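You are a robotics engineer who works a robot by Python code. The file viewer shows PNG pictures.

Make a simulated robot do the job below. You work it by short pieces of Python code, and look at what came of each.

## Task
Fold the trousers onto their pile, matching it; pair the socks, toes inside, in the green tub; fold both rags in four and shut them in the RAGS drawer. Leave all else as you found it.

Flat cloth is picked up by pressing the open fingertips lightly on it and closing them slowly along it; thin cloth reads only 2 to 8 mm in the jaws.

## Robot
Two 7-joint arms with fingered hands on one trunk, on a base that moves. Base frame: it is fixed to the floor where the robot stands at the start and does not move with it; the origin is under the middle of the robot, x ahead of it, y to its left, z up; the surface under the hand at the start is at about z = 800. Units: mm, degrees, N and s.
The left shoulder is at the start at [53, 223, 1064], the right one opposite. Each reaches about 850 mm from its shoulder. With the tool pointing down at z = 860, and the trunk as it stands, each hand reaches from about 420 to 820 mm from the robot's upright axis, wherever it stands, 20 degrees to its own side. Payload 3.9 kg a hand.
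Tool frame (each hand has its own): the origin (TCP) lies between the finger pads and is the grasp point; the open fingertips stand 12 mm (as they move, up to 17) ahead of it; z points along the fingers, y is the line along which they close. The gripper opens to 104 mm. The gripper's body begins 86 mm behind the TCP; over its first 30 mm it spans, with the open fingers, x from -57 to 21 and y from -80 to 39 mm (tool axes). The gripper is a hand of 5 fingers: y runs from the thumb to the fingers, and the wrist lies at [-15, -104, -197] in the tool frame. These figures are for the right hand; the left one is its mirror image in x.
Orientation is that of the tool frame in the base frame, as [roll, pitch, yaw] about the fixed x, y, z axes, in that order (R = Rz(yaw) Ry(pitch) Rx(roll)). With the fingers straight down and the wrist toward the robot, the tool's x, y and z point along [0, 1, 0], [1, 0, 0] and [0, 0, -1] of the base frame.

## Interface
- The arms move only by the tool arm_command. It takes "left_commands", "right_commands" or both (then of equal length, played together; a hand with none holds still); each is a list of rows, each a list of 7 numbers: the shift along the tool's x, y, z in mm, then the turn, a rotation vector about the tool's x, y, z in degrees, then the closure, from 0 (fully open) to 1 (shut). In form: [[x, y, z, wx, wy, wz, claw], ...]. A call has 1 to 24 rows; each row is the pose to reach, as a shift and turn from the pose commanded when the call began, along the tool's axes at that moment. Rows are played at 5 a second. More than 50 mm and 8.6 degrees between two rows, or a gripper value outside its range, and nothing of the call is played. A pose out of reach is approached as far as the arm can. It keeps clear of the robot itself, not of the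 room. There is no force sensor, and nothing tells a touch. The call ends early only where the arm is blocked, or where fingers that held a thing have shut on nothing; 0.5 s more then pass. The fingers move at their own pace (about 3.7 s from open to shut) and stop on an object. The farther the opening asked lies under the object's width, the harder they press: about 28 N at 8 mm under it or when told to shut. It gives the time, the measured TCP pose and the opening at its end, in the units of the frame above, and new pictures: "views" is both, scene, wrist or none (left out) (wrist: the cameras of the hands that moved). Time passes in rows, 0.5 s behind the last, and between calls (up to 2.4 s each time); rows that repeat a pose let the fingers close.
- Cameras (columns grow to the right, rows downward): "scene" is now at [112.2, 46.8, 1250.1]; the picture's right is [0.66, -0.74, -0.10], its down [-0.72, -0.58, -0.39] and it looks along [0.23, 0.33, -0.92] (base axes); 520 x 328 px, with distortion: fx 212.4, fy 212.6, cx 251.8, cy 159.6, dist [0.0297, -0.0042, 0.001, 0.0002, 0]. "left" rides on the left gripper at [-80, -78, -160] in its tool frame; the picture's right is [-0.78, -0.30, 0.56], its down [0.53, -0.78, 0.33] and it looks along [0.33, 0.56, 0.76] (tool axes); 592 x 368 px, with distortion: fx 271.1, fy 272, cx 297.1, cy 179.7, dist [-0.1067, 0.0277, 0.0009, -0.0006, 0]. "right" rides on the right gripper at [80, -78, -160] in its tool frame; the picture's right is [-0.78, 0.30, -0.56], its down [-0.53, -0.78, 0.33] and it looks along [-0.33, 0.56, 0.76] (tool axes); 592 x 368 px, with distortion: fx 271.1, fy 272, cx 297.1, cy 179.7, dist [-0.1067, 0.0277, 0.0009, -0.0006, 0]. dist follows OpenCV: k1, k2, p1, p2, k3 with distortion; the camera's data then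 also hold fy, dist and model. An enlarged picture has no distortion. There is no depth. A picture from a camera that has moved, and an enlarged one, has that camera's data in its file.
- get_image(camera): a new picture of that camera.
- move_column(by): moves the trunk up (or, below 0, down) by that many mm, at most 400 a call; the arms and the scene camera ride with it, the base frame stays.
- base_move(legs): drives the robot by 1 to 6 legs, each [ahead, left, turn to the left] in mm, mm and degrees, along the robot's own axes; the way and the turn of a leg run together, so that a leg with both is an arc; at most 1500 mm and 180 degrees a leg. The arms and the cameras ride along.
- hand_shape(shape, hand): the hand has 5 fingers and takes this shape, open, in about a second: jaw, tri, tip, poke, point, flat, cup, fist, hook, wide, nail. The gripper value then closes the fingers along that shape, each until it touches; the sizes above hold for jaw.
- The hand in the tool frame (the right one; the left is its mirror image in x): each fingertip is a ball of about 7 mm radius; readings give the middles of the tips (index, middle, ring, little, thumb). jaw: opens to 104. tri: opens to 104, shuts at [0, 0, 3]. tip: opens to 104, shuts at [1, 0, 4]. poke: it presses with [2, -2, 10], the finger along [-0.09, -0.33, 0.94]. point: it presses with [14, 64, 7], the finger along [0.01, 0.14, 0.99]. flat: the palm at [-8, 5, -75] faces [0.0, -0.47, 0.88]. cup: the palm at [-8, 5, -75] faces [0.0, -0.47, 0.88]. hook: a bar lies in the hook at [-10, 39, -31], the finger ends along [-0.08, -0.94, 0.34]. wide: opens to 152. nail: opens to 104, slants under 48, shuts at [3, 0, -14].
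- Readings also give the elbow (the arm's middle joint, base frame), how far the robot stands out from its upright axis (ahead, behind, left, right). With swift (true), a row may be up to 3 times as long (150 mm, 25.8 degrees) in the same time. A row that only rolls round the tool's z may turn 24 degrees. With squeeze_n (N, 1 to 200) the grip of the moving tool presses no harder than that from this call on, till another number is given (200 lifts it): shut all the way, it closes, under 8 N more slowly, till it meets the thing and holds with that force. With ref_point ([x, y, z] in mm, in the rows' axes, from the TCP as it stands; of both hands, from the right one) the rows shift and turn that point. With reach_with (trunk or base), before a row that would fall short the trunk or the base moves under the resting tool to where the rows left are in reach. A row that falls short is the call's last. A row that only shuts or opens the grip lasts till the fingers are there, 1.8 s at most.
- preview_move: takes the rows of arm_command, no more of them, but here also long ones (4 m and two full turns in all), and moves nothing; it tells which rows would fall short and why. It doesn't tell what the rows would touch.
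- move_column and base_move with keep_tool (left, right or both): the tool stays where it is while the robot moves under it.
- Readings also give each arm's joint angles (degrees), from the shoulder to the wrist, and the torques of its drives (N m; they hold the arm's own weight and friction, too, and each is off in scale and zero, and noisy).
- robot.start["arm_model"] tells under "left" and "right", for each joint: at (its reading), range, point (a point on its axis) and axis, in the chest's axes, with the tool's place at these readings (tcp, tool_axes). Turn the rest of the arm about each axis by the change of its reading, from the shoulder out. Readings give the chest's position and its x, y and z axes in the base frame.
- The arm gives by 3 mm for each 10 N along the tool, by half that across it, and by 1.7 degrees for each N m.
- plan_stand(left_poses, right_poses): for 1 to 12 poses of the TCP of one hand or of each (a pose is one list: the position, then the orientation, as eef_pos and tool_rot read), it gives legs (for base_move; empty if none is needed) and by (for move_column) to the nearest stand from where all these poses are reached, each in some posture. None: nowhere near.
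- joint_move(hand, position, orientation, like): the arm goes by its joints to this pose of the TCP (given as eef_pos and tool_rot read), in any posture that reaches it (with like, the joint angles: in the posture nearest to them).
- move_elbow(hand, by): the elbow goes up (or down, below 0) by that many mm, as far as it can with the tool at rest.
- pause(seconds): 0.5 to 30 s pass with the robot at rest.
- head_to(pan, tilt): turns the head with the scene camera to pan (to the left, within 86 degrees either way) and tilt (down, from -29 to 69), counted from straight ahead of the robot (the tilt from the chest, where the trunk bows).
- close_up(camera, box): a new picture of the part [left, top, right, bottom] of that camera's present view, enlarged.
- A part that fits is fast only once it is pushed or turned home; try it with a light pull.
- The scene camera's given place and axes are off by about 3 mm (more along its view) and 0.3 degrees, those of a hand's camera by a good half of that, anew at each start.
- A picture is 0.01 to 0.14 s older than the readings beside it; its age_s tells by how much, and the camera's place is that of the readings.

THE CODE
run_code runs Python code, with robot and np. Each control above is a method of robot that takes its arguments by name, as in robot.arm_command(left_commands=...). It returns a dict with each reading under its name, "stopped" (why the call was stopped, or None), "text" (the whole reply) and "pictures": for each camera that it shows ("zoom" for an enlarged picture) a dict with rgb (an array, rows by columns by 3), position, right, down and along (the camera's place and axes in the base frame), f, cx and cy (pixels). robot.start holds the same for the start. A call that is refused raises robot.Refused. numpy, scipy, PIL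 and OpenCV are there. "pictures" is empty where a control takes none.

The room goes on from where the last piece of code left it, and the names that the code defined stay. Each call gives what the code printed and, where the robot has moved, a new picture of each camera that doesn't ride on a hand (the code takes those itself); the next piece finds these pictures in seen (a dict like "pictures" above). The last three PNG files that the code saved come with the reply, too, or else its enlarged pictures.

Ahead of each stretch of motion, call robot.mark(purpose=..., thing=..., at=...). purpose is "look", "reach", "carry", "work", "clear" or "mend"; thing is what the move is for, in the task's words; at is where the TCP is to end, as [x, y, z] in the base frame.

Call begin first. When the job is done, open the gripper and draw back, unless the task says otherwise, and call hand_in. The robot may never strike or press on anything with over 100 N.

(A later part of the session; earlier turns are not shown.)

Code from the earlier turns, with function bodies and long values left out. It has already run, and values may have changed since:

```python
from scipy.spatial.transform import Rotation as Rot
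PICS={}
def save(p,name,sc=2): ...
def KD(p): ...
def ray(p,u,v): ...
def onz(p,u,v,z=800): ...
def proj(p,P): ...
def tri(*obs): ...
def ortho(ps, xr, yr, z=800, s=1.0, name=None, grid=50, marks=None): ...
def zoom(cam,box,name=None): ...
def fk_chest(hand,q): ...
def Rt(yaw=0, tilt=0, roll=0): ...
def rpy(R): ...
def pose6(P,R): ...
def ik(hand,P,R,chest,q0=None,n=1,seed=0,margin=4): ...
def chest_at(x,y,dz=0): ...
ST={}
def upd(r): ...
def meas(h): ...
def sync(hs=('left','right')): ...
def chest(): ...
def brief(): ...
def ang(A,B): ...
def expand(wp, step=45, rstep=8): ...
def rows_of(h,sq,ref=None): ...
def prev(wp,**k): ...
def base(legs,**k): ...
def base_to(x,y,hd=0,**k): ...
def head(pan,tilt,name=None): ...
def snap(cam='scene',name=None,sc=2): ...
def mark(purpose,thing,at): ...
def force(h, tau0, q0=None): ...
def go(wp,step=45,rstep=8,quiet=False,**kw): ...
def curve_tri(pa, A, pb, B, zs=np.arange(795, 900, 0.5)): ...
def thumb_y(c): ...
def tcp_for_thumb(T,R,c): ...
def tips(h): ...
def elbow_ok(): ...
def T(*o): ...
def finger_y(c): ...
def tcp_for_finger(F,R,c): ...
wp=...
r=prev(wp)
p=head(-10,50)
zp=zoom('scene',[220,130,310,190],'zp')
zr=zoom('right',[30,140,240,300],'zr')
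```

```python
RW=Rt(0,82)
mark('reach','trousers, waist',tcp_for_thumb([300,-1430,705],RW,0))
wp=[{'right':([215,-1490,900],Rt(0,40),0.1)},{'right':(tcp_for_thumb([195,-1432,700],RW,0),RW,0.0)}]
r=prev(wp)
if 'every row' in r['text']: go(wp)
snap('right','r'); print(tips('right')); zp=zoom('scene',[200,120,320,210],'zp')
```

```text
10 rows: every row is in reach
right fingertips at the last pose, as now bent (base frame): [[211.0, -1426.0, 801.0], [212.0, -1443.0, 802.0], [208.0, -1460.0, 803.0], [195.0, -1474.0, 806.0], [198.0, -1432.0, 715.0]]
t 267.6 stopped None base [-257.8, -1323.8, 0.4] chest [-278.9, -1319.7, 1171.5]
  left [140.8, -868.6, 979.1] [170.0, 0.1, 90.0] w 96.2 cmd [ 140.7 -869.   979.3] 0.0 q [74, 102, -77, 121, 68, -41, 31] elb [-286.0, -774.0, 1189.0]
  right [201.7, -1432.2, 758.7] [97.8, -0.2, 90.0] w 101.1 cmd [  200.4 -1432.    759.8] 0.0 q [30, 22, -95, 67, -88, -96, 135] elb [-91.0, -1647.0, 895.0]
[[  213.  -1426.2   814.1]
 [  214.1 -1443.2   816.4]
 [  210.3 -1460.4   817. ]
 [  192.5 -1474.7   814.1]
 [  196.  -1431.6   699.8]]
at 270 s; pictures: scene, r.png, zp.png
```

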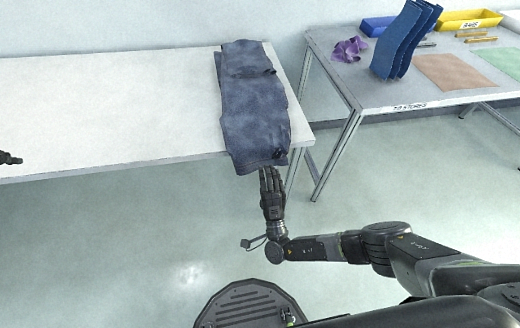

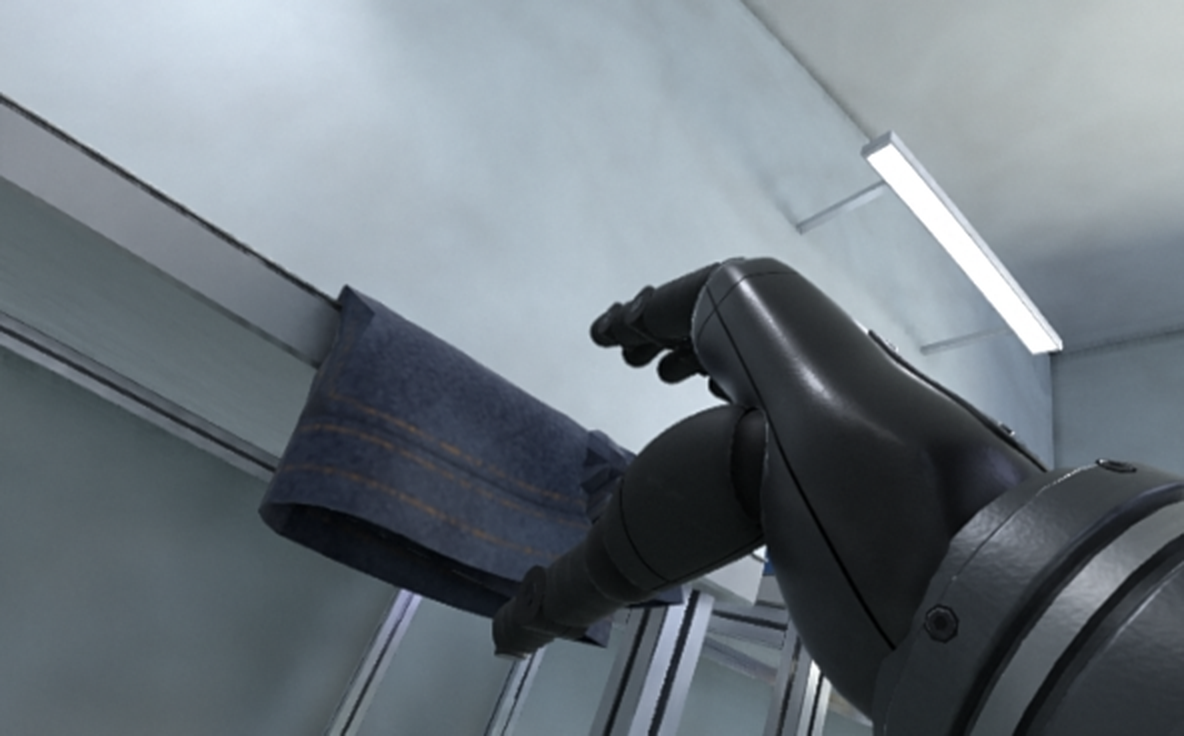

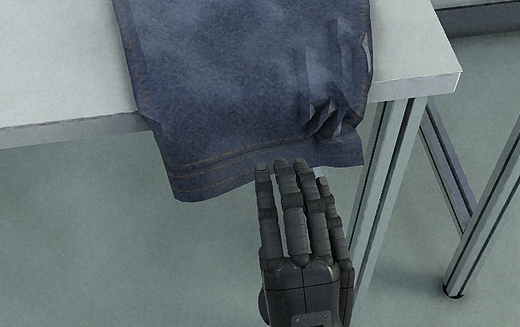

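```python
Rr=PICS['r']
def onx(p,u,v,x):
    o,r=ray(p,u,v); return (o+r*(x-o[0])/r[0]).round(1)
for uv in[(140,268),(170,281),(205,295),(245,307),(303,323)]: print(uv,[onx(Rr,*uv,x).tolist() for x in(275,290,305)])
print('top edge',[onx(Rr,*uv,262).tolist() for uv in[(150,251),(190,262),(230,281)]], 'table underside',onx(Rr,100,150,310),'top',onx(Rr,100,110,310))
```

```text
(140, 268) [[275.0, -1360.9, 693.3], [290.0, -1361.4, 692.6], [305.0, -1362.0, 692.0]]
(170, 281) [[275.0, -1385.8, 694.0], [290.0, -1387.9, 693.4], [305.0, -1390.0, 692.8]]
(205, 295) [[275.0, -1416.7, 695.4], [290.0, -1420.7, 694.9], [305.0, -1424.7, 694.4]]
(245, 307) [[275.0, -1454.1, 699.7], [290.0, -1460.4, 699.4], [305.0, -1466.7, 699.2]]
(303, 323) [[275.0, -1517.2, 707.1], [290.0, -1527.4, 707.3], [305.0, -1537.7, 707.5]]
top edge [[262.0, -1360.2, 707.3], [262.0, -1390.4, 713.1], [262.0, -1426.8, 713.4]] table underside [  310.  -1276.9   763.8] top [  310.  -1254.    795.6]
at 270 s; pictures: none, as the robot has not moved
```

```python
upd(robot.hand_shape(shape='wide',hand='right')); print(ST['right_fingertips'],ST['right_width'])
tw=np.array(ST['right_fingertips'][4])
def tcpw(T,R): return np.array(T,float)-R@tw
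wp=[{'right':(tcpw([235,-1430,678],RW),RW,0.0),'n':2},{'right':(tcpw([320,-1430,678],RW),RW,0.0),'step':25}]
print(wp[-1]['right'][0], wp[-1]['right'][0]+RW@np.array(ST['right_fingertips'][1]))
r=prev(wp)
if 'every row' in r['text']: go(wp)
snap('right','r'); print(tips('right'))
```

```text
[[6.2, 81.1, -13.4], [-10.8, 80.9, -11.4], [-27.4, 78.8, -13.0], [-45.5, 74.2, -34.5], [0.2, -83.2, -14.2]] 150.1
[  345.64100858 -1430.2          758.41404529] [  345.61105646 -1441.           840.1133054 ]
6 rows: every row is in reach
right fingertips at the last pose, as now bent (base frame): [[344.0, -1424.0, 842.0], [345.0, -1441.0, 842.0], [342.0, -1457.0, 843.0], [320.0, -1476.0, 839.0], [320.0, -1430.0, 677.0]]
t 275.5 stopped None base [-257.8, -1323.8, 0.4] chest [-278.2, -1319.3, 1171.5]
  left [141.4, -868.5, 978.8] [170.1, 0.1, 90.0] w 96.2 cmd [ 140.7 -869.   979.3] 0.0 q [74, 102, -77, 121, 68, -41, 31] elb [-286.0, -774.0, 1189.0]
  right [346.5, -1430.0, 757.4] [97.9, -0.2, 90.0] w 151.2 cmd [  345.6 -1430.2   758.4] 0.0 q [40, 4, -91, 26, -86, -83, 158] elb [-37.0, -1543.0, 910.0]
[[  343.6 -1424.7   840.8]
 [  344.2 -1441.4   841.8]
 [  341.1 -1458.1   843.4]
 [  320.3 -1476.6   839.8]
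 [  320.1 -1430.    675.7]]
at 276 s; pictures: scene, r.png
```

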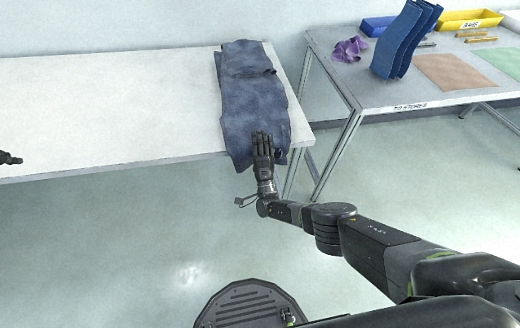

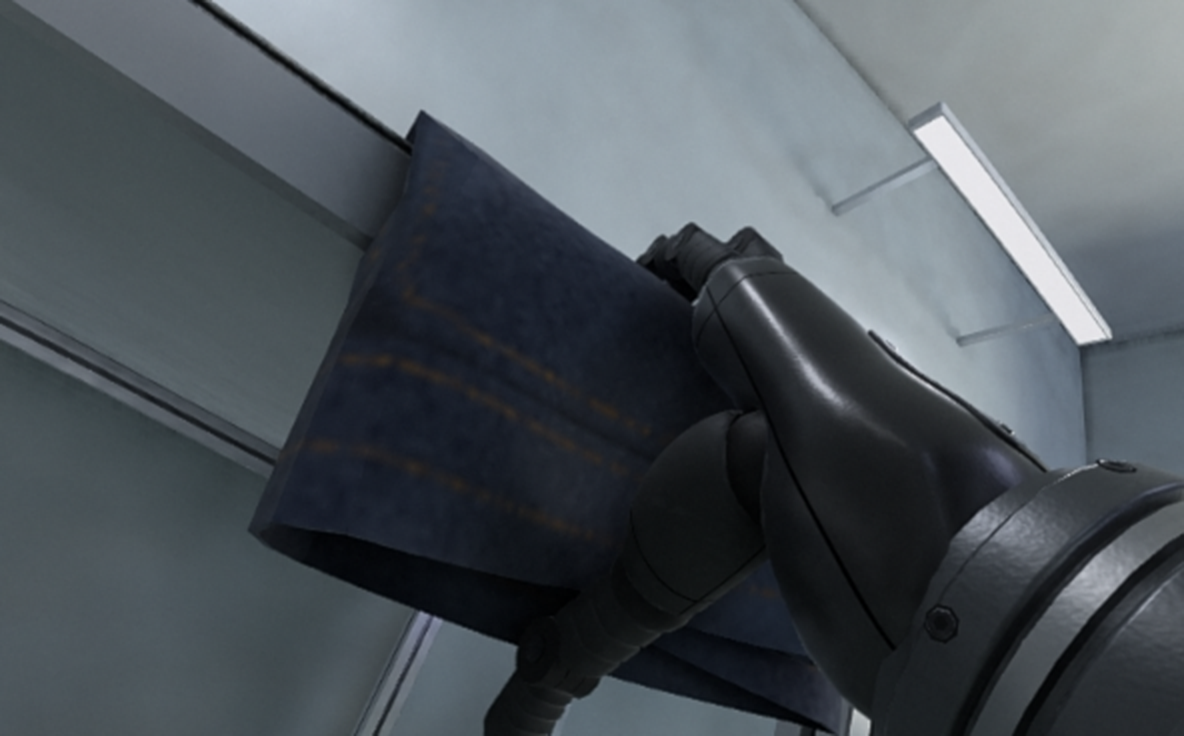

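```python
wp=[{'right':([335,-1430,764],Rt(0,85),0.15),'n':3},{'right':([292,-1430,776],Rt(0,88),0.38),'n':6}]
r=prev(wp)
if 'every row' in r['text']: go(wp)
snap('right','r'); print(tips('right'))
```

```text
9 rows: every row is in reach
right fingertips at the last pose, as now bent (base frame): [[282.0, -1424.0, 859.0], [283.0, -1441.0, 859.0], [279.0, -1457.0, 860.0], [258.0, -1476.0, 855.0], [275.0, -1430.0, 692.0]]
t 281.3 stopped None base [-257.8, -1323.8, 0.4] chest [-278.4, -1319.5, 1172.0]
  left [141.3, -868.5, 978.8] [170.1, 0.1, 90.0] w 96.2 cmd [ 140.7 -869.   979.3] 0.0 q [74, 102, -77, 121, 68, -40, 31] elb [-286.0, -774.0, 1190.0]
  right [292.5, -1429.6, 774.9] [92.0, 0.0, 89.8] w 95.5 cmd [  292. -1430.   776.] 0.38 q [37, 11, -94, 43, -87, -93, 148] elb [-51.0, -1588.0, 904.0]
[[  298.3 -1423.5   825.5]
 [  298.1 -1442.    825.5]
 [  293.8 -1457.6   825.1]
 [  277.8 -1471.9   827.1]
 [  294.3 -1429.3   722.4]]
at 282 s; pictures: scene, r.png
```

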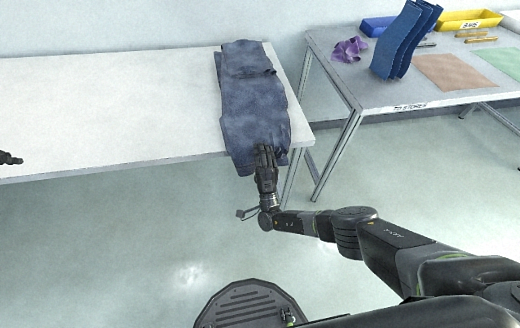

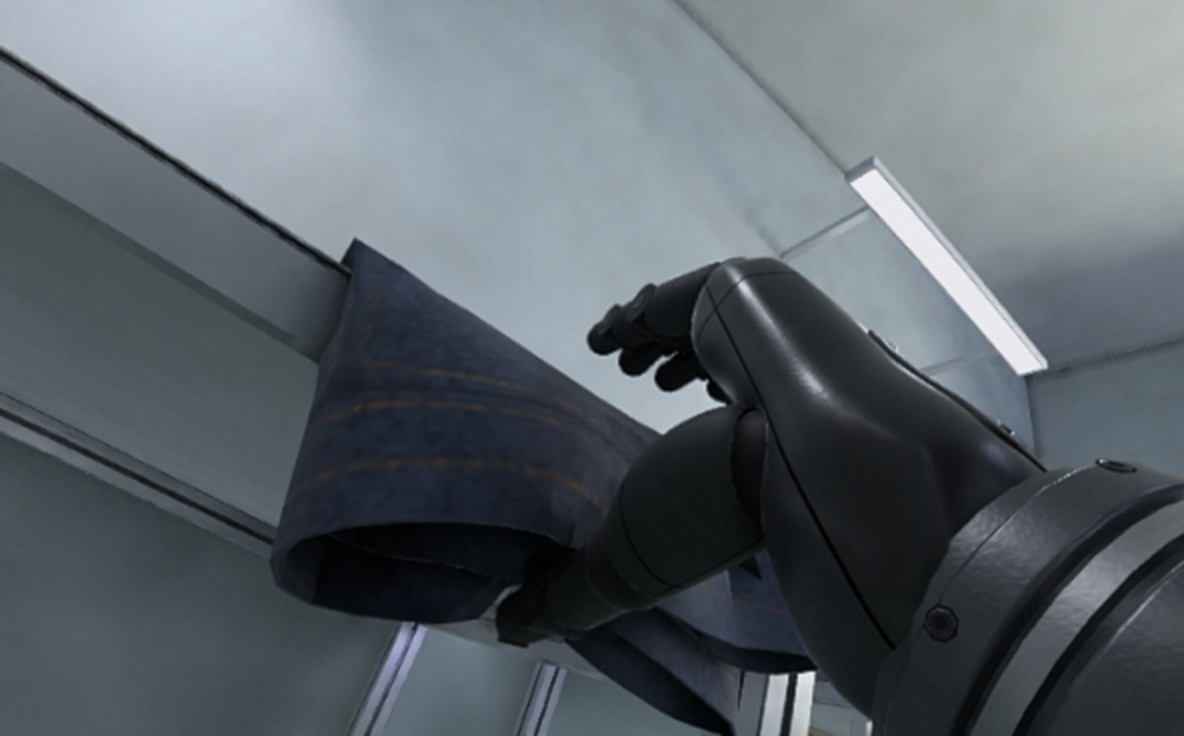

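```python
Rr=PICS['r']; zp=zoom('scene',[215,135,305,195],'zp'); zr=zoom('right',[120,220,380,368],'zr')
def ony(p,u,v,y):
    o,r=ray(p,u,v); return (o+r*(y-o[1])/r[1]).round(1)
print(T((snap('scene'),240,175.5),(Rr,137,280)))
for uv in[(137,280),(165,265),(215,260),(215,311),(160,303)]: print(uv,[onx(Rr,*uv,x).tolist() for x in(255,275,295)])
```

```text
([267.5, -1361.6, 706.1], [5.3, 5.3])
(137, 280) [[255.0, -1355.7, 705.7], [275.0, -1356.7, 706.2], [295.0, -1357.7, 706.7]]
(165, 265) [[255.0, -1362.2, 715.2], [275.0, -1364.3, 717.2], [295.0, -1366.3, 719.2]]
(215, 260) [[255.0, -1380.3, 726.2], [275.0, -1385.2, 730.0], [295.0, -1390.2, 733.8]]
(215, 311) [[255.0, -1390.2, 707.1], [275.0, -1396.7, 707.8], [295.0, -1403.2, 708.5]]
(160, 303) [[255.0, -1367.8, 701.6], [275.0, -1370.8, 701.5], [295.0, -1373.7, 701.3]]
at 286 s; pictures: zp.png, zr.png
```

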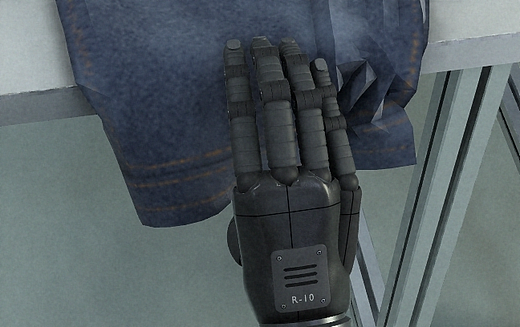

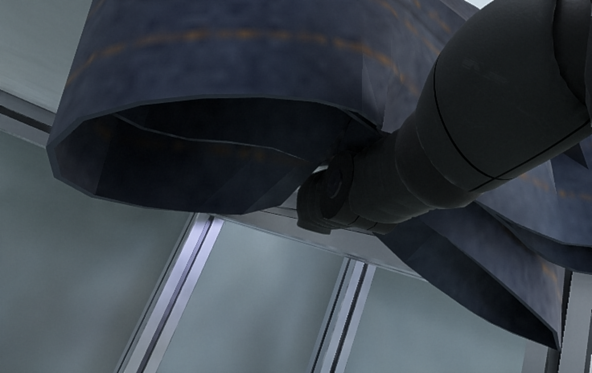

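```python
def Rax(y,z):
    z=np.array(z,float);z/=np.linalg.norm(z); y=np.array(y,float); y-=z*(y@z); y/=np.linalg.norm(y)
    return np.stack([np.cross(y,z),y,z],1)
mark('mend','trousers, folded side of the waist',[280,-1372,730])
base([[90,50,0]],keep_tool='right')
RS=Rax([1,0,0],[0,-1,0])
RSm=Rax([1,0,0],[0,-1,-1.0])
wp=[{'left':([195,-1050,880],RSm,0.1)},{'left':([200,-1230,735],RS,0.2)},{'left':([278,-1310,730],RS,0.2),'step':30}]
r=prev(wp)
q=ST['left_joint angles']
for w in wp:
    e,q=ik('left',w['left'][0],w['left'][1],chest(),q0=q); print(round(e),q.round())
```

```text
t 289.6 stopped None base [-167.1, -1267.1, 0.4] chest [-189.6, -1269.5, 1172.0]
  left [230.4, -818.3, 979.4] [170.0, 0.1, 90.0] w 96.2 cmd [ 230.4 -818.3  979.4] 0.0 q [74, 102, -77, 121, 68, -40, 31] elb [-196.0, -723.0, 1190.0]
  right [292.4, -1430.1, 775.5] [91.9, 0.0, 89.9] w 88.5 cmd [  292.4 -1430.1   775.5] 0.38 q [31, 27, -95, 66, -91, -100, 140] elb [-2.0, -1622.0, 906.0]
16 rows: every row is in reach
left fingertips at the last pose, as now bent (base frame): [[335.0, -1313.0, 736.0], [337.0, -1314.0, 719.0], [337.0, -1310.0, 702.0], [335.0, -1291.0, 687.0], [218.0, -1311.0, 730.0]]
0 [ 53.  85. -84. 125.  62. -10.  65.]
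0 [ 28.  39. -85.  78.  45.  41.  86.]
0 [ 36.  22. -86.  60.  45.  38.  92.]
at 291 s; pictures: scene
```

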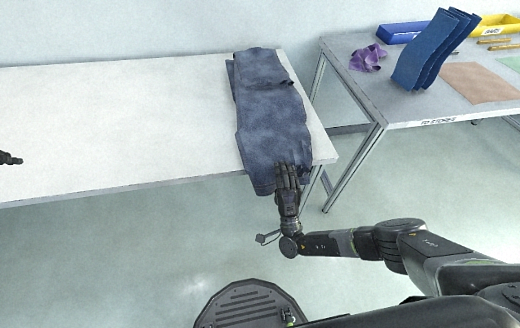

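```python
if 'every row' in r['text']: go(wp)
snap('left','l'); snap('right','r'); print(tips('left'))
```

```text
t 297.1 stopped None base [-167.2, -1267.1, 0.4] chest [-188.3, -1271.3, 1171.9]
  left [277.9, -1310.5, 729.8] [90.0, 89.9, 0.0] w 80.5 cmd [  278. -1310.   730.] 0.2 q [28, 21, -70, 61, 23, 34, 103] elb [-10.0, -948.0, 891.0]
  right [293.4, -1430.8, 774.8] [92.0, -0.1, 89.8] w 88.5 cmd [  292.4 -1430.1   775.5] 0.38 q [31, 27, -95, 66, -91, -100, 140] elb [-2.0, -1622.0, 905.0]
[[  327.7 -1314.4   735.7]
 [  326.7 -1314.8   719.4]
 [  326.7 -1310.6   703.1]
 [  323.7 -1296.9   687.7]
 [  228.9 -1313.9   729.4]]
at 297 s; pictures: scene, l.png, r.png
```

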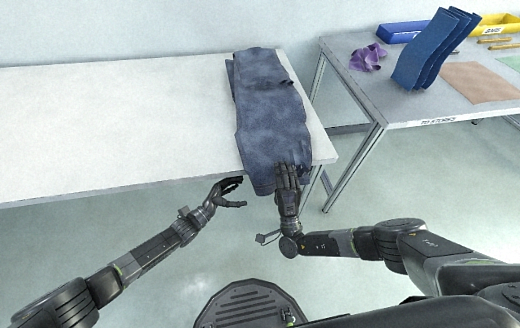

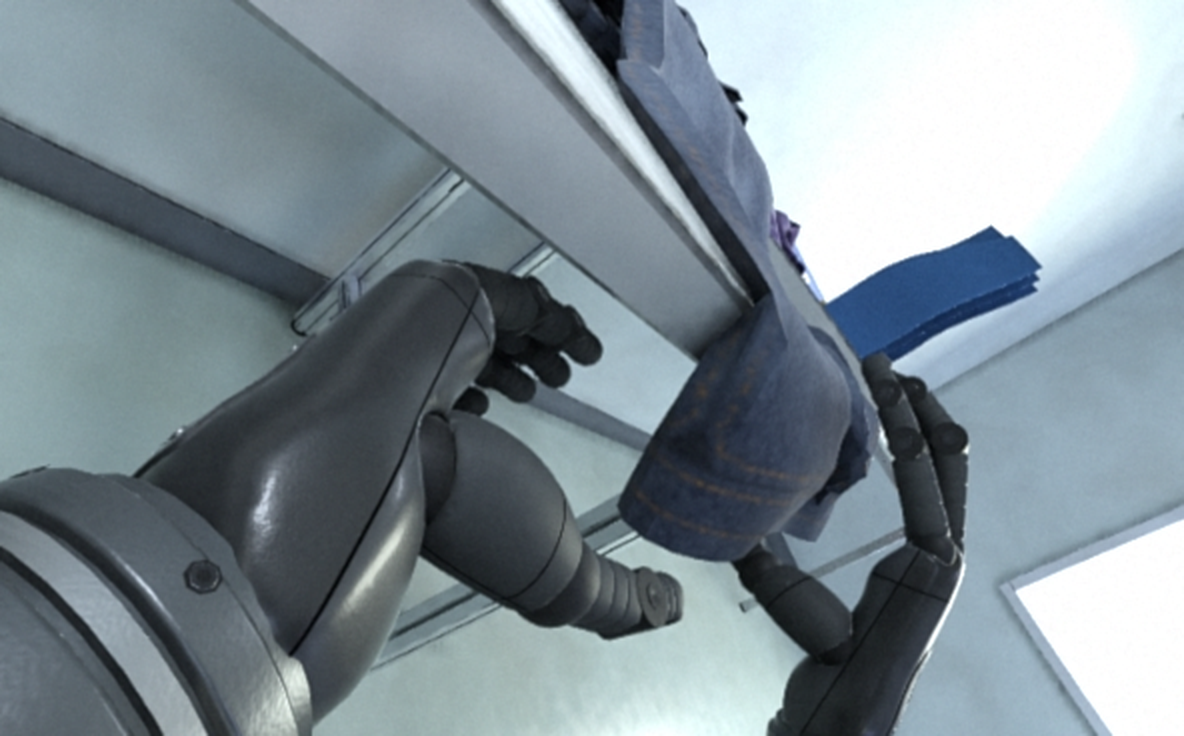

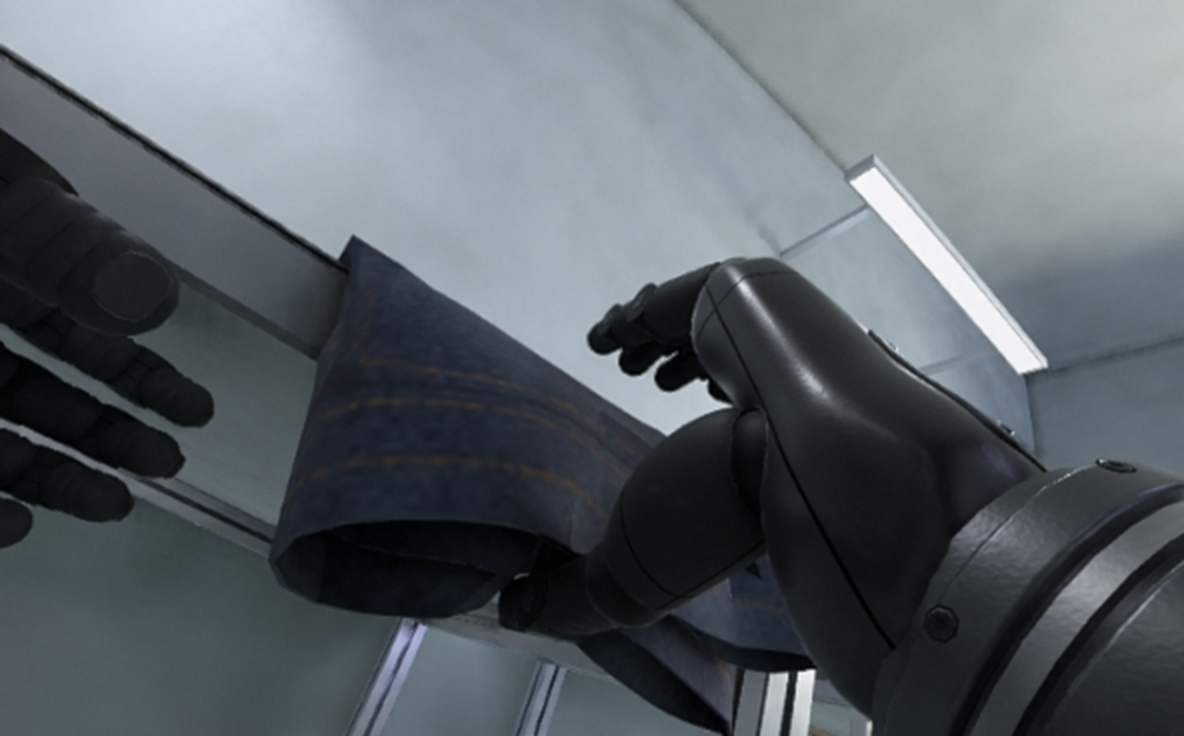

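```python
def Ry(a): return Rot.from_euler('y',a,degrees=True).as_matrix()
wp=[{'left':([278,-1377,730],RS,0.25),'step':25},
    {'left':([270,-1377,734],Ry(10)@RS,0.6),'n':6},
    {'left':([250,-1375,752],Ry(30)@RS,0.75),'right':([280,-1430,777],),'n':4},
    {'left':([232,-1372,785],Ry(58)@RS,0.8),'right':([248,-1430,800],),'n':5}]
r=prev(wp)
if 'every row' in r['text']: go(wp,squeeze_n=8)
snap('left','l'); snap('right','r'); print(tips('left'),tips('right'))
```

```text
18 rows: every row is in reach
left fingertips at the last pose, as now bent (base frame): [[263.0, -1376.0, 746.0], [248.0, -1376.0, 737.0], [235.0, -1372.0, 729.0], [221.0, -1358.0, 723.0], [206.0, -1375.0, 826.0]]
right fingertips at the last pose, as now bent (base frame): [[255.0, -1424.0, 854.0], [255.0, -1441.0, 854.0], [251.0, -1458.0, 854.0], [234.0, -1473.0, 853.0], [249.0, -1429.0, 748.0]]
t 301.8 stopped None base [-167.2, -1267.1, 0.4] chest [-188.5, -1271.5, 1172.2]
  left [231.7, -1372.2, 784.4] [-90.2, 31.9, -180.0] w 19.2 cmd [  232. -1372.   785.] 0.8 q [34, 26, -70, 95, 52, -25, 127] elb [10.0, -918.0, 916.0]
  right [248.7, -1430.4, 799.8] [92.0, -0.1, 89.8] w 95.2 cmd [  248. -1430.   800.] 0.38 q [27, 33, -93, 80, -97, -100, 132] elb [-28.0, -1653.0, 910.0]
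[[  245.8 -1375.8   772. ]
 [  230.9 -1376.5   763.9]
 [  218.7 -1372.4   754.6]
 [  205.9 -1360.5   744. ]
 [  222.9 -1374.9   799.5]] [[  254.5 -1424.2   853.3]
 [  254.6 -1441.1   853.8]
 [  250.2 -1458.    853.6]
 [  233.4 -1473.5   853.1]
 [  249.7 -1430.6   743.6]]
at 302 s; pictures: scene, l.png, r.png
```

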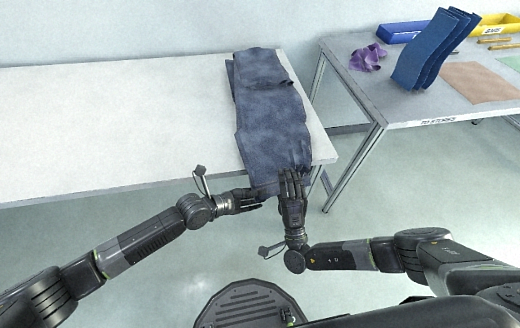

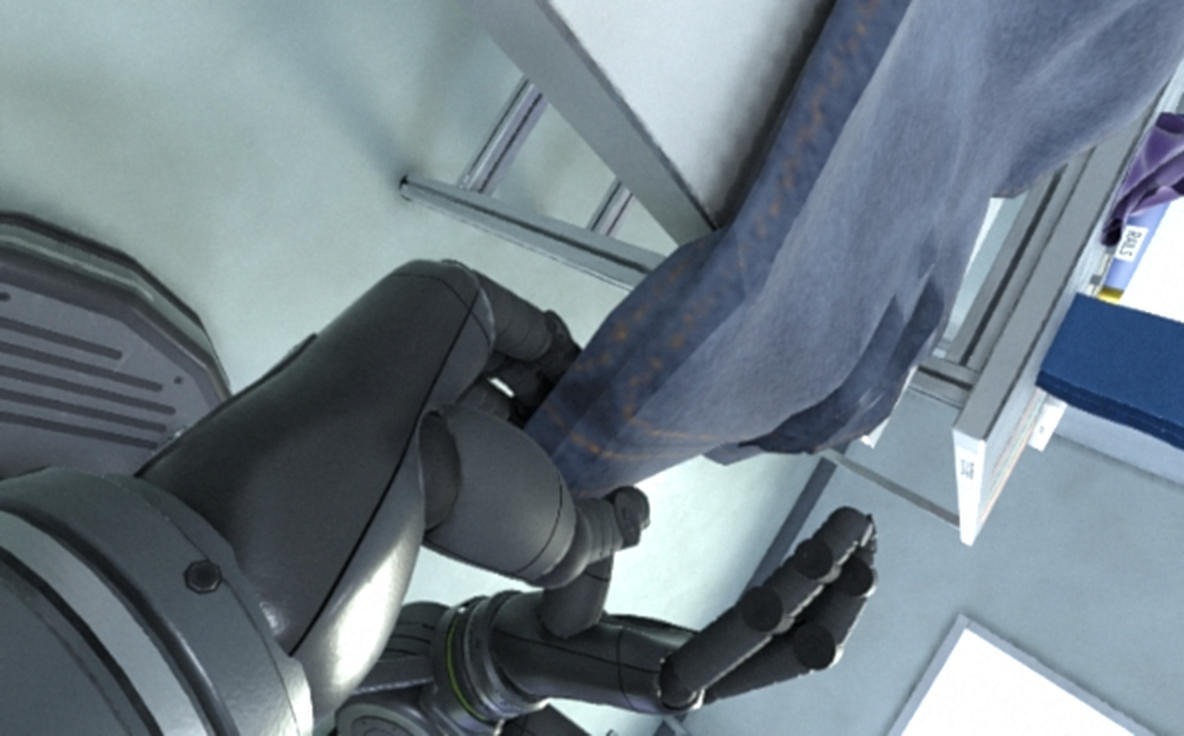

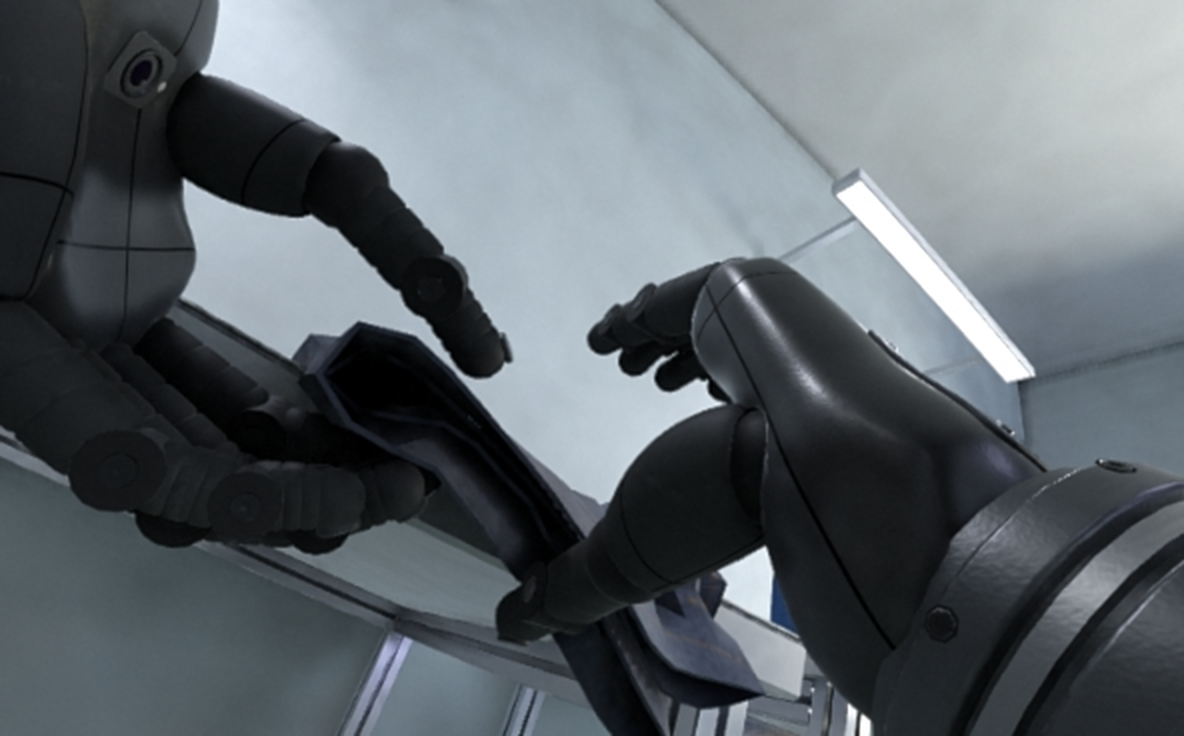

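```python
za=zoom('right',[210,240,340,340],'za')
wp=[{'right':([234,-1432,795],Rt(0,80),0.9),'n':12},{'right':(None,None,1.0)}]
go(wp,squeeze_n=20)
snap('left','l'); snap('right','r'); print(tips('right'))
```

```text
t 305.2 stopped None base [-167.2, -1267.1, 0.4] chest [-188.5, -1271.6, 1172.2]
  left [231.7, -1372.2, 784.5] [-90.2, 31.9, -180.0] w 18.9 cmd [  232. -1372.   785.] 0.8 q [34, 26, -70, 95, 52, -25, 127] elb [10.0, -918.0, 916.0]
  right [235.7, -1431.9, 794.5] [99.8, 0.1, 89.7] w 15.0 cmd [  234. -1432.   795.] 1.0 q [25, 37, -93, 89, -93, -96, 127] elb [-39.0, -1672.0, 918.0]
[[  240.4 -1425.5   803.8]
 [  240.4 -1442.5   805.8]
 [  236.9 -1459.6   802.8]
 [  230.9 -1475.3   836.1]
 [  234.5 -1430.5   785.7]]
at 305 s; pictures: scene, za.png, l.png, r.png
```

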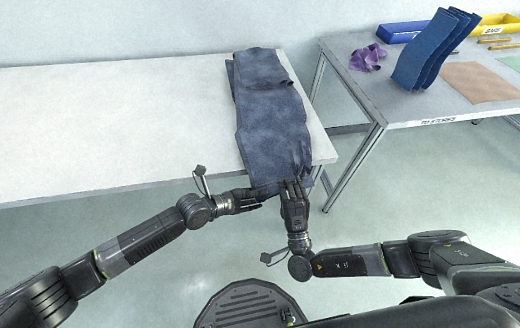

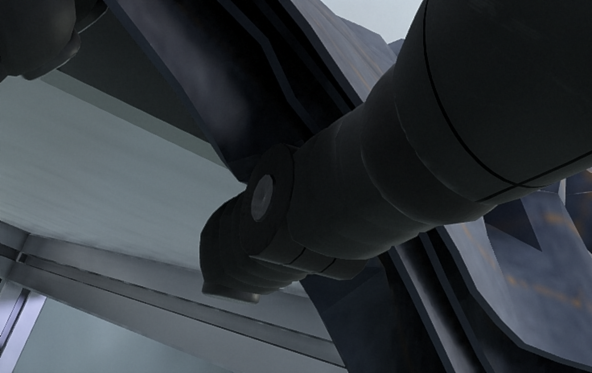

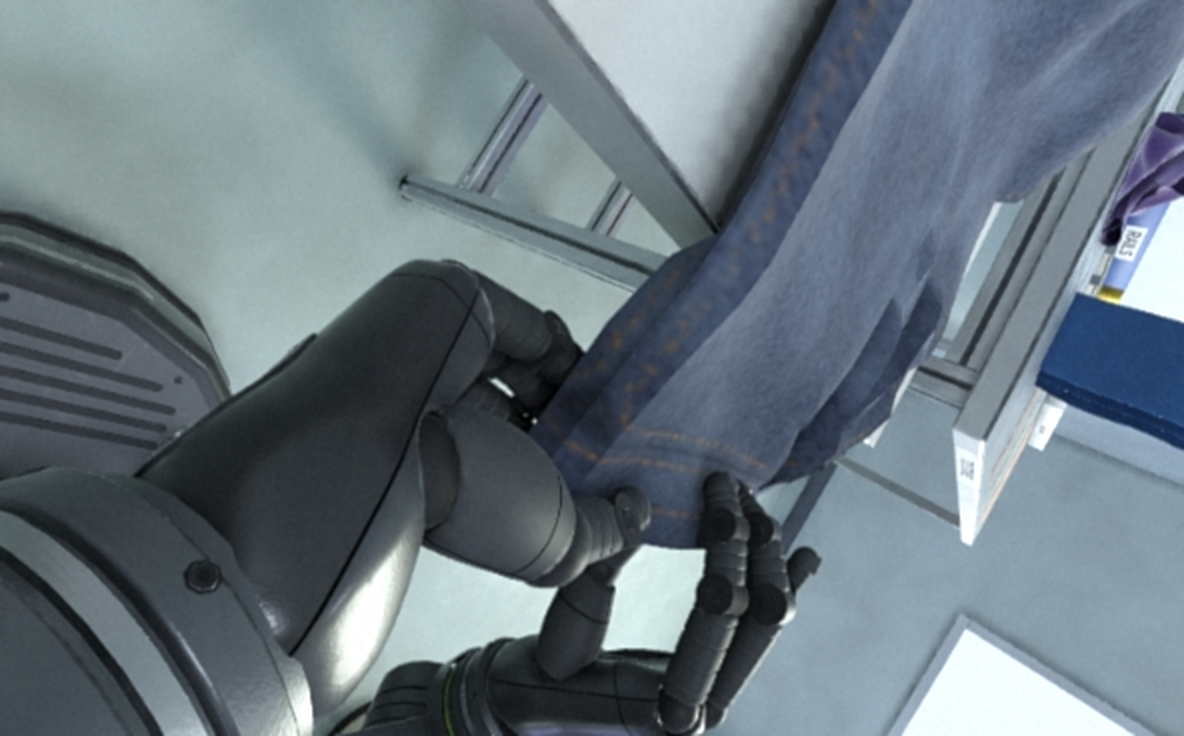

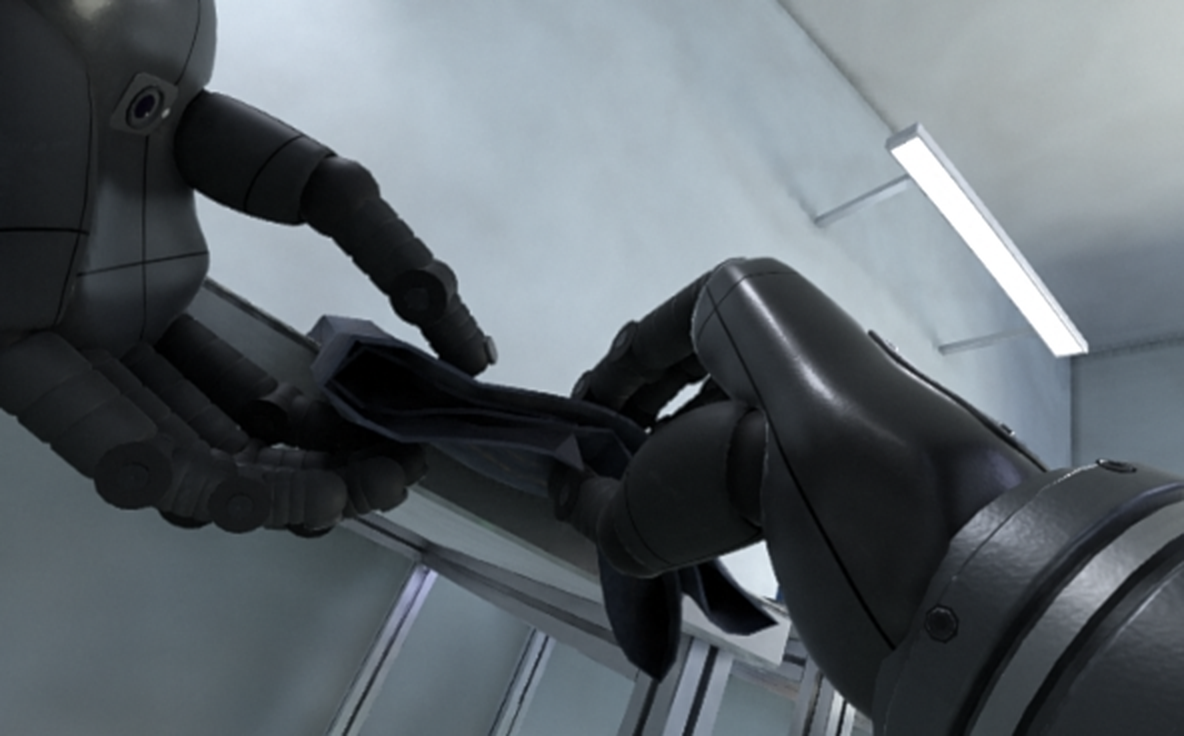

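```python
mark('work','trousers, fold the waist third over',[900,-1428,905])
wp=[{'left':([228,-1300,780],Ry(50)@RS,0.55),'step':25},
    {'left':([205,-1150,850],Rax([1,0,-0.6],[0,-1,-0.5]),0.4),'right':([262,-1432,890],Rt(0,72)),'step':30},
    {'left':([230,-850,980],Rt(0,10),0.2),'right':([375,-1430,1085],Rt(0,42)),'step':40}]
r=prev(wp)
if 'every row' in r['text']: go(wp)
snap('scene','s'); snap('right','r');
```

```text
18 rows: every row is in reach
left fingertips at the last pose, as now bent (base frame): [[249.0, -856.0, 979.0], [248.0, -839.0, 979.0], [248.0, -823.0, 983.0], [248.0, -807.0, 995.0], [213.0, -850.0, 974.0]]
right fingertips at the last pose, as now bent (base frame): [[386.0, -1425.0, 1089.0], [387.0, -1441.0, 1091.0], [382.0, -1457.0, 1090.0], [398.0, -1473.0, 1120.0], [370.0, -1429.0, 1078.0]]
t 310.4 stopped None base [-167.2, -1267.1, 0.4] chest [-188.3, -1270.0, 1171.9]
  left [230.7, -850.6, 980.0] [170.1, 0.1, 90.1] w 86.4 cmd [ 230. -850.  980.] 0.2 q [55, 101, -60, 126, 62, -41, 42] elb [-183.0, -723.0, 1207.0]
  right [377.2, -1430.2, 1084.5] [138.0, 0.0, 90.0] w 7.7 cmd [  375. -1430.  1085.] 1.0 q [70, 48, -66, 127, 7, -79, 73] elb [72.0, -1724.0, 1089.0]
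at 311 s; pictures: scene, s.png, r.png
```

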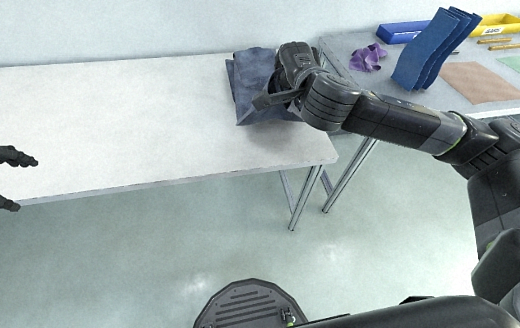

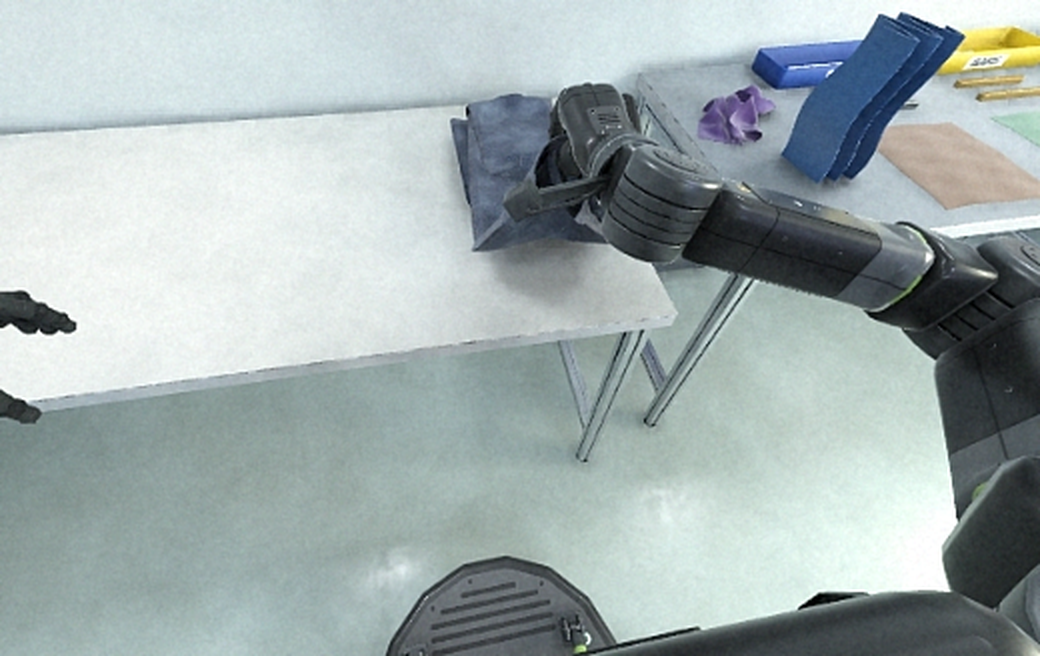

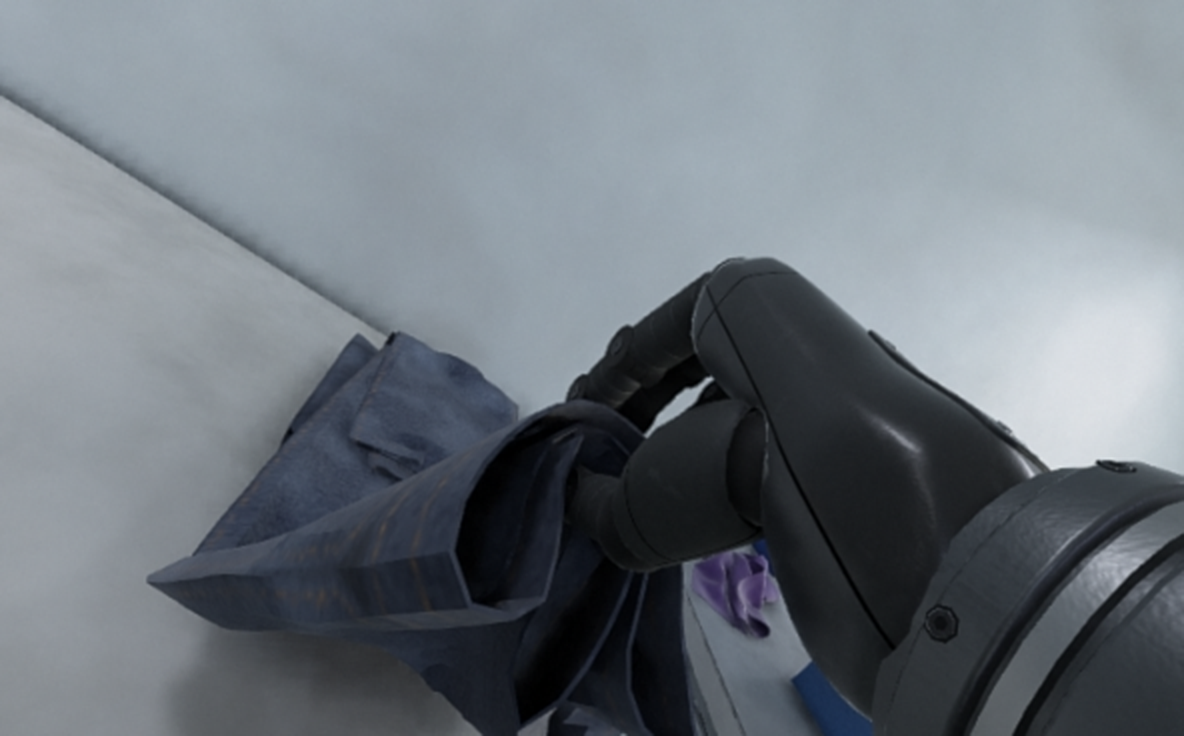

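```python
wp=[{'right':([400,-1430,1115],Rt(0,12)),'n':4}]
r=prev(wp)
if 'every row' in r['text']: go(wp,quiet=True)
base([[372,0,0]])
snap('scene','s'); snap('right','r');
```

```text
4 rows: every row is in reach
right fingertips at the last pose, as now bent (base frame): [[411.0, -1423.0, 1113.0], [412.0, -1441.0, 1114.0], [405.0, -1457.0, 1116.0], [438.0, -1473.0, 1135.0], [392.0, -1429.0, 1111.0]]
t 315.6 stopped None base [206.9, -1268.5, 0.6] chest [187.3, -1266.5, 1171.9]
  left [605.5, -847.1, 979.5] [170.1, 0.2, 90.1] w 86.4 cmd [ 605.5 -847.1  979.5] 0.2 q [55, 101, -60, 126, 62, -40, 42] elb [191.0, -720.0, 1207.0]
  right [777.3, -1427.0, 1113.5] [168.0, 0.1, 89.8] w 7.3 cmd [  777.3 -1427.   1113.5] 1.0 q [86, 38, -60, 103, 48, -90, 54] elb [496.0, -1678.0, 1151.0]
at 318 s; pictures: scene, s.png, r.png
```

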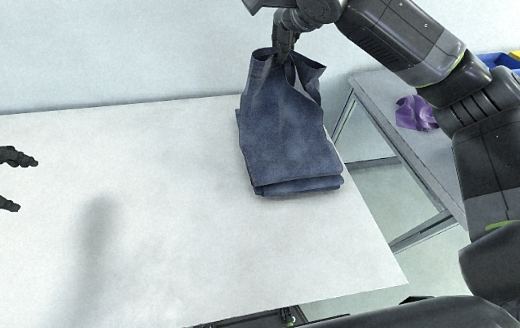

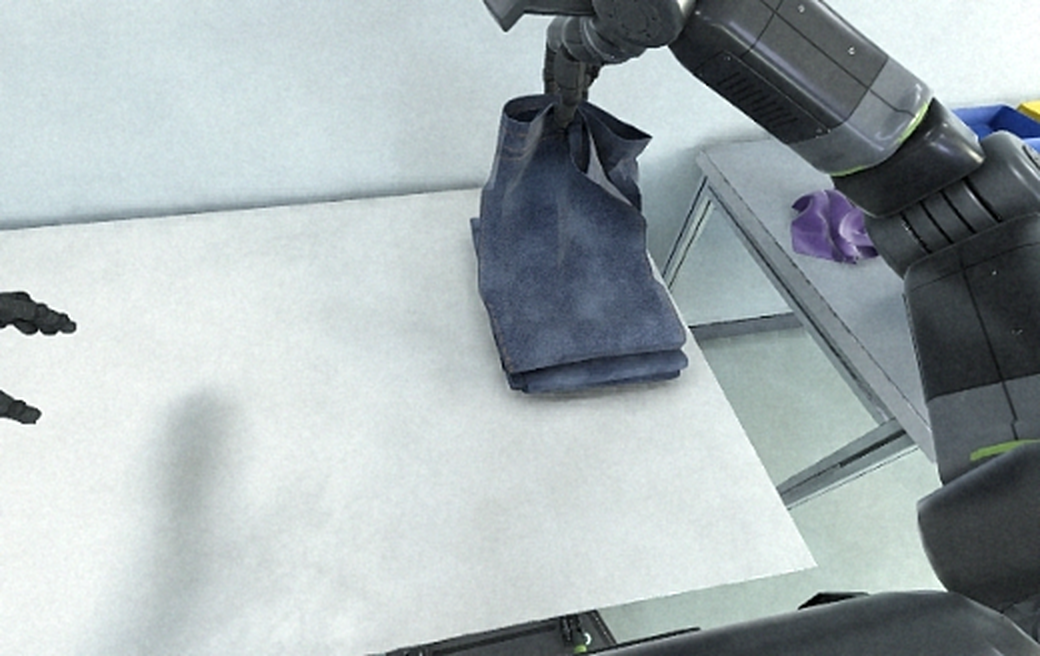

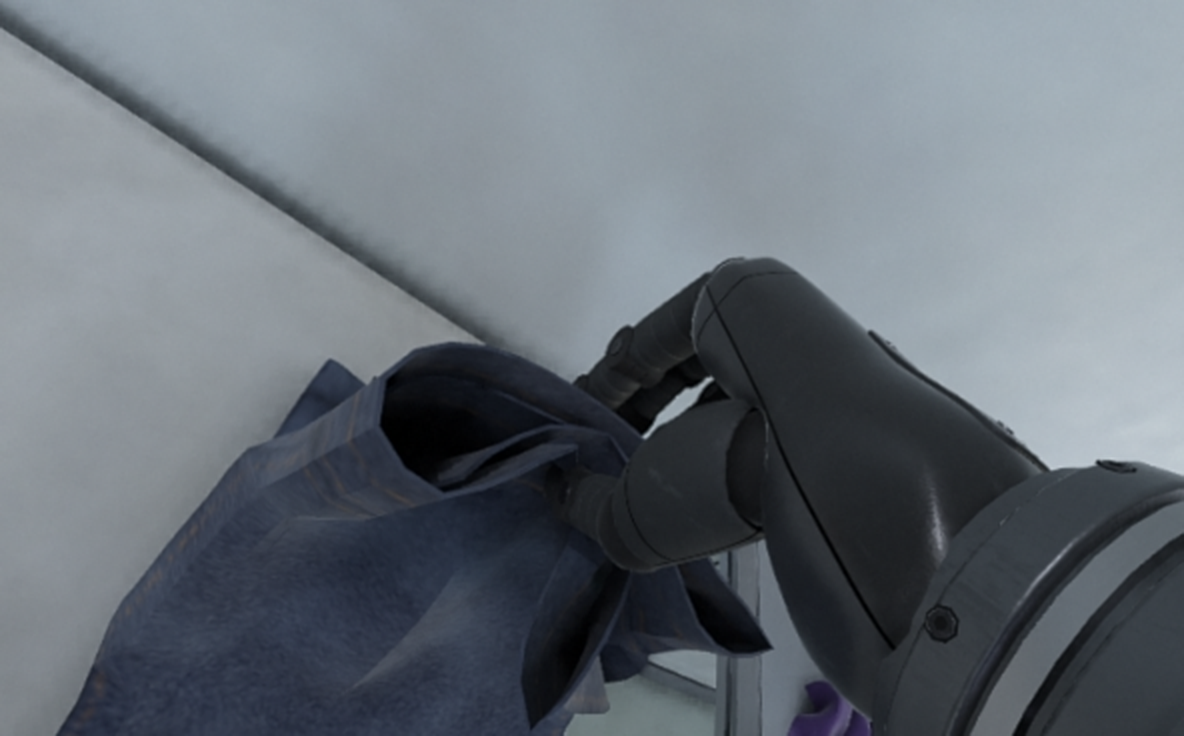

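```python
wp=[{'right':([845,-1427,1020],Rt(0,-3)),'step':30},{'right':([885,-1427,925],Rt(0,-15)),'step':25}]
r=prev(wp)
if 'every row' in r['text']: go(wp)
S=snap('scene'); zp=zoom('scene',[220,80,370,210],'zp'); snap('right','r'); ortho([S,zp],(450,1050),(-1750,-1200),z=875,s=1.2,name='o',grid=50);
```

```text
9 rows: every row is in reach
right fingertips at the last pose, as now bent (base frame): [[891.0, -1420.0, 920.0], [892.0, -1438.0, 922.0], [889.0, -1454.0, 925.0], [926.0, -1470.0, 927.0], [874.0, -1426.0, 927.0]]
t 322.3 stopped None base [207.0, -1268.5, 0.6] chest [187.1, -1265.7, 1172.0]
  left [605.2, -846.9, 979.6] [170.1, 0.2, 90.1] w 86.4 cmd [ 605.5 -847.1  979.5] 0.2 q [55, 101, -60, 126, 62, -41, 42] elb [191.0, -720.0, 1207.0]
  right [884.7, -1427.1, 925.4] [-165.1, 0.0, 90.0] w 7.3 cmd [  885. -1427.   925.] 1.0 q [82, 13, -63, 39, 56, -76, 23] elb [548.0, -1542.0, 1119.0]
at 323 s; pictures: scene, zp.png, r.png, o.png
```

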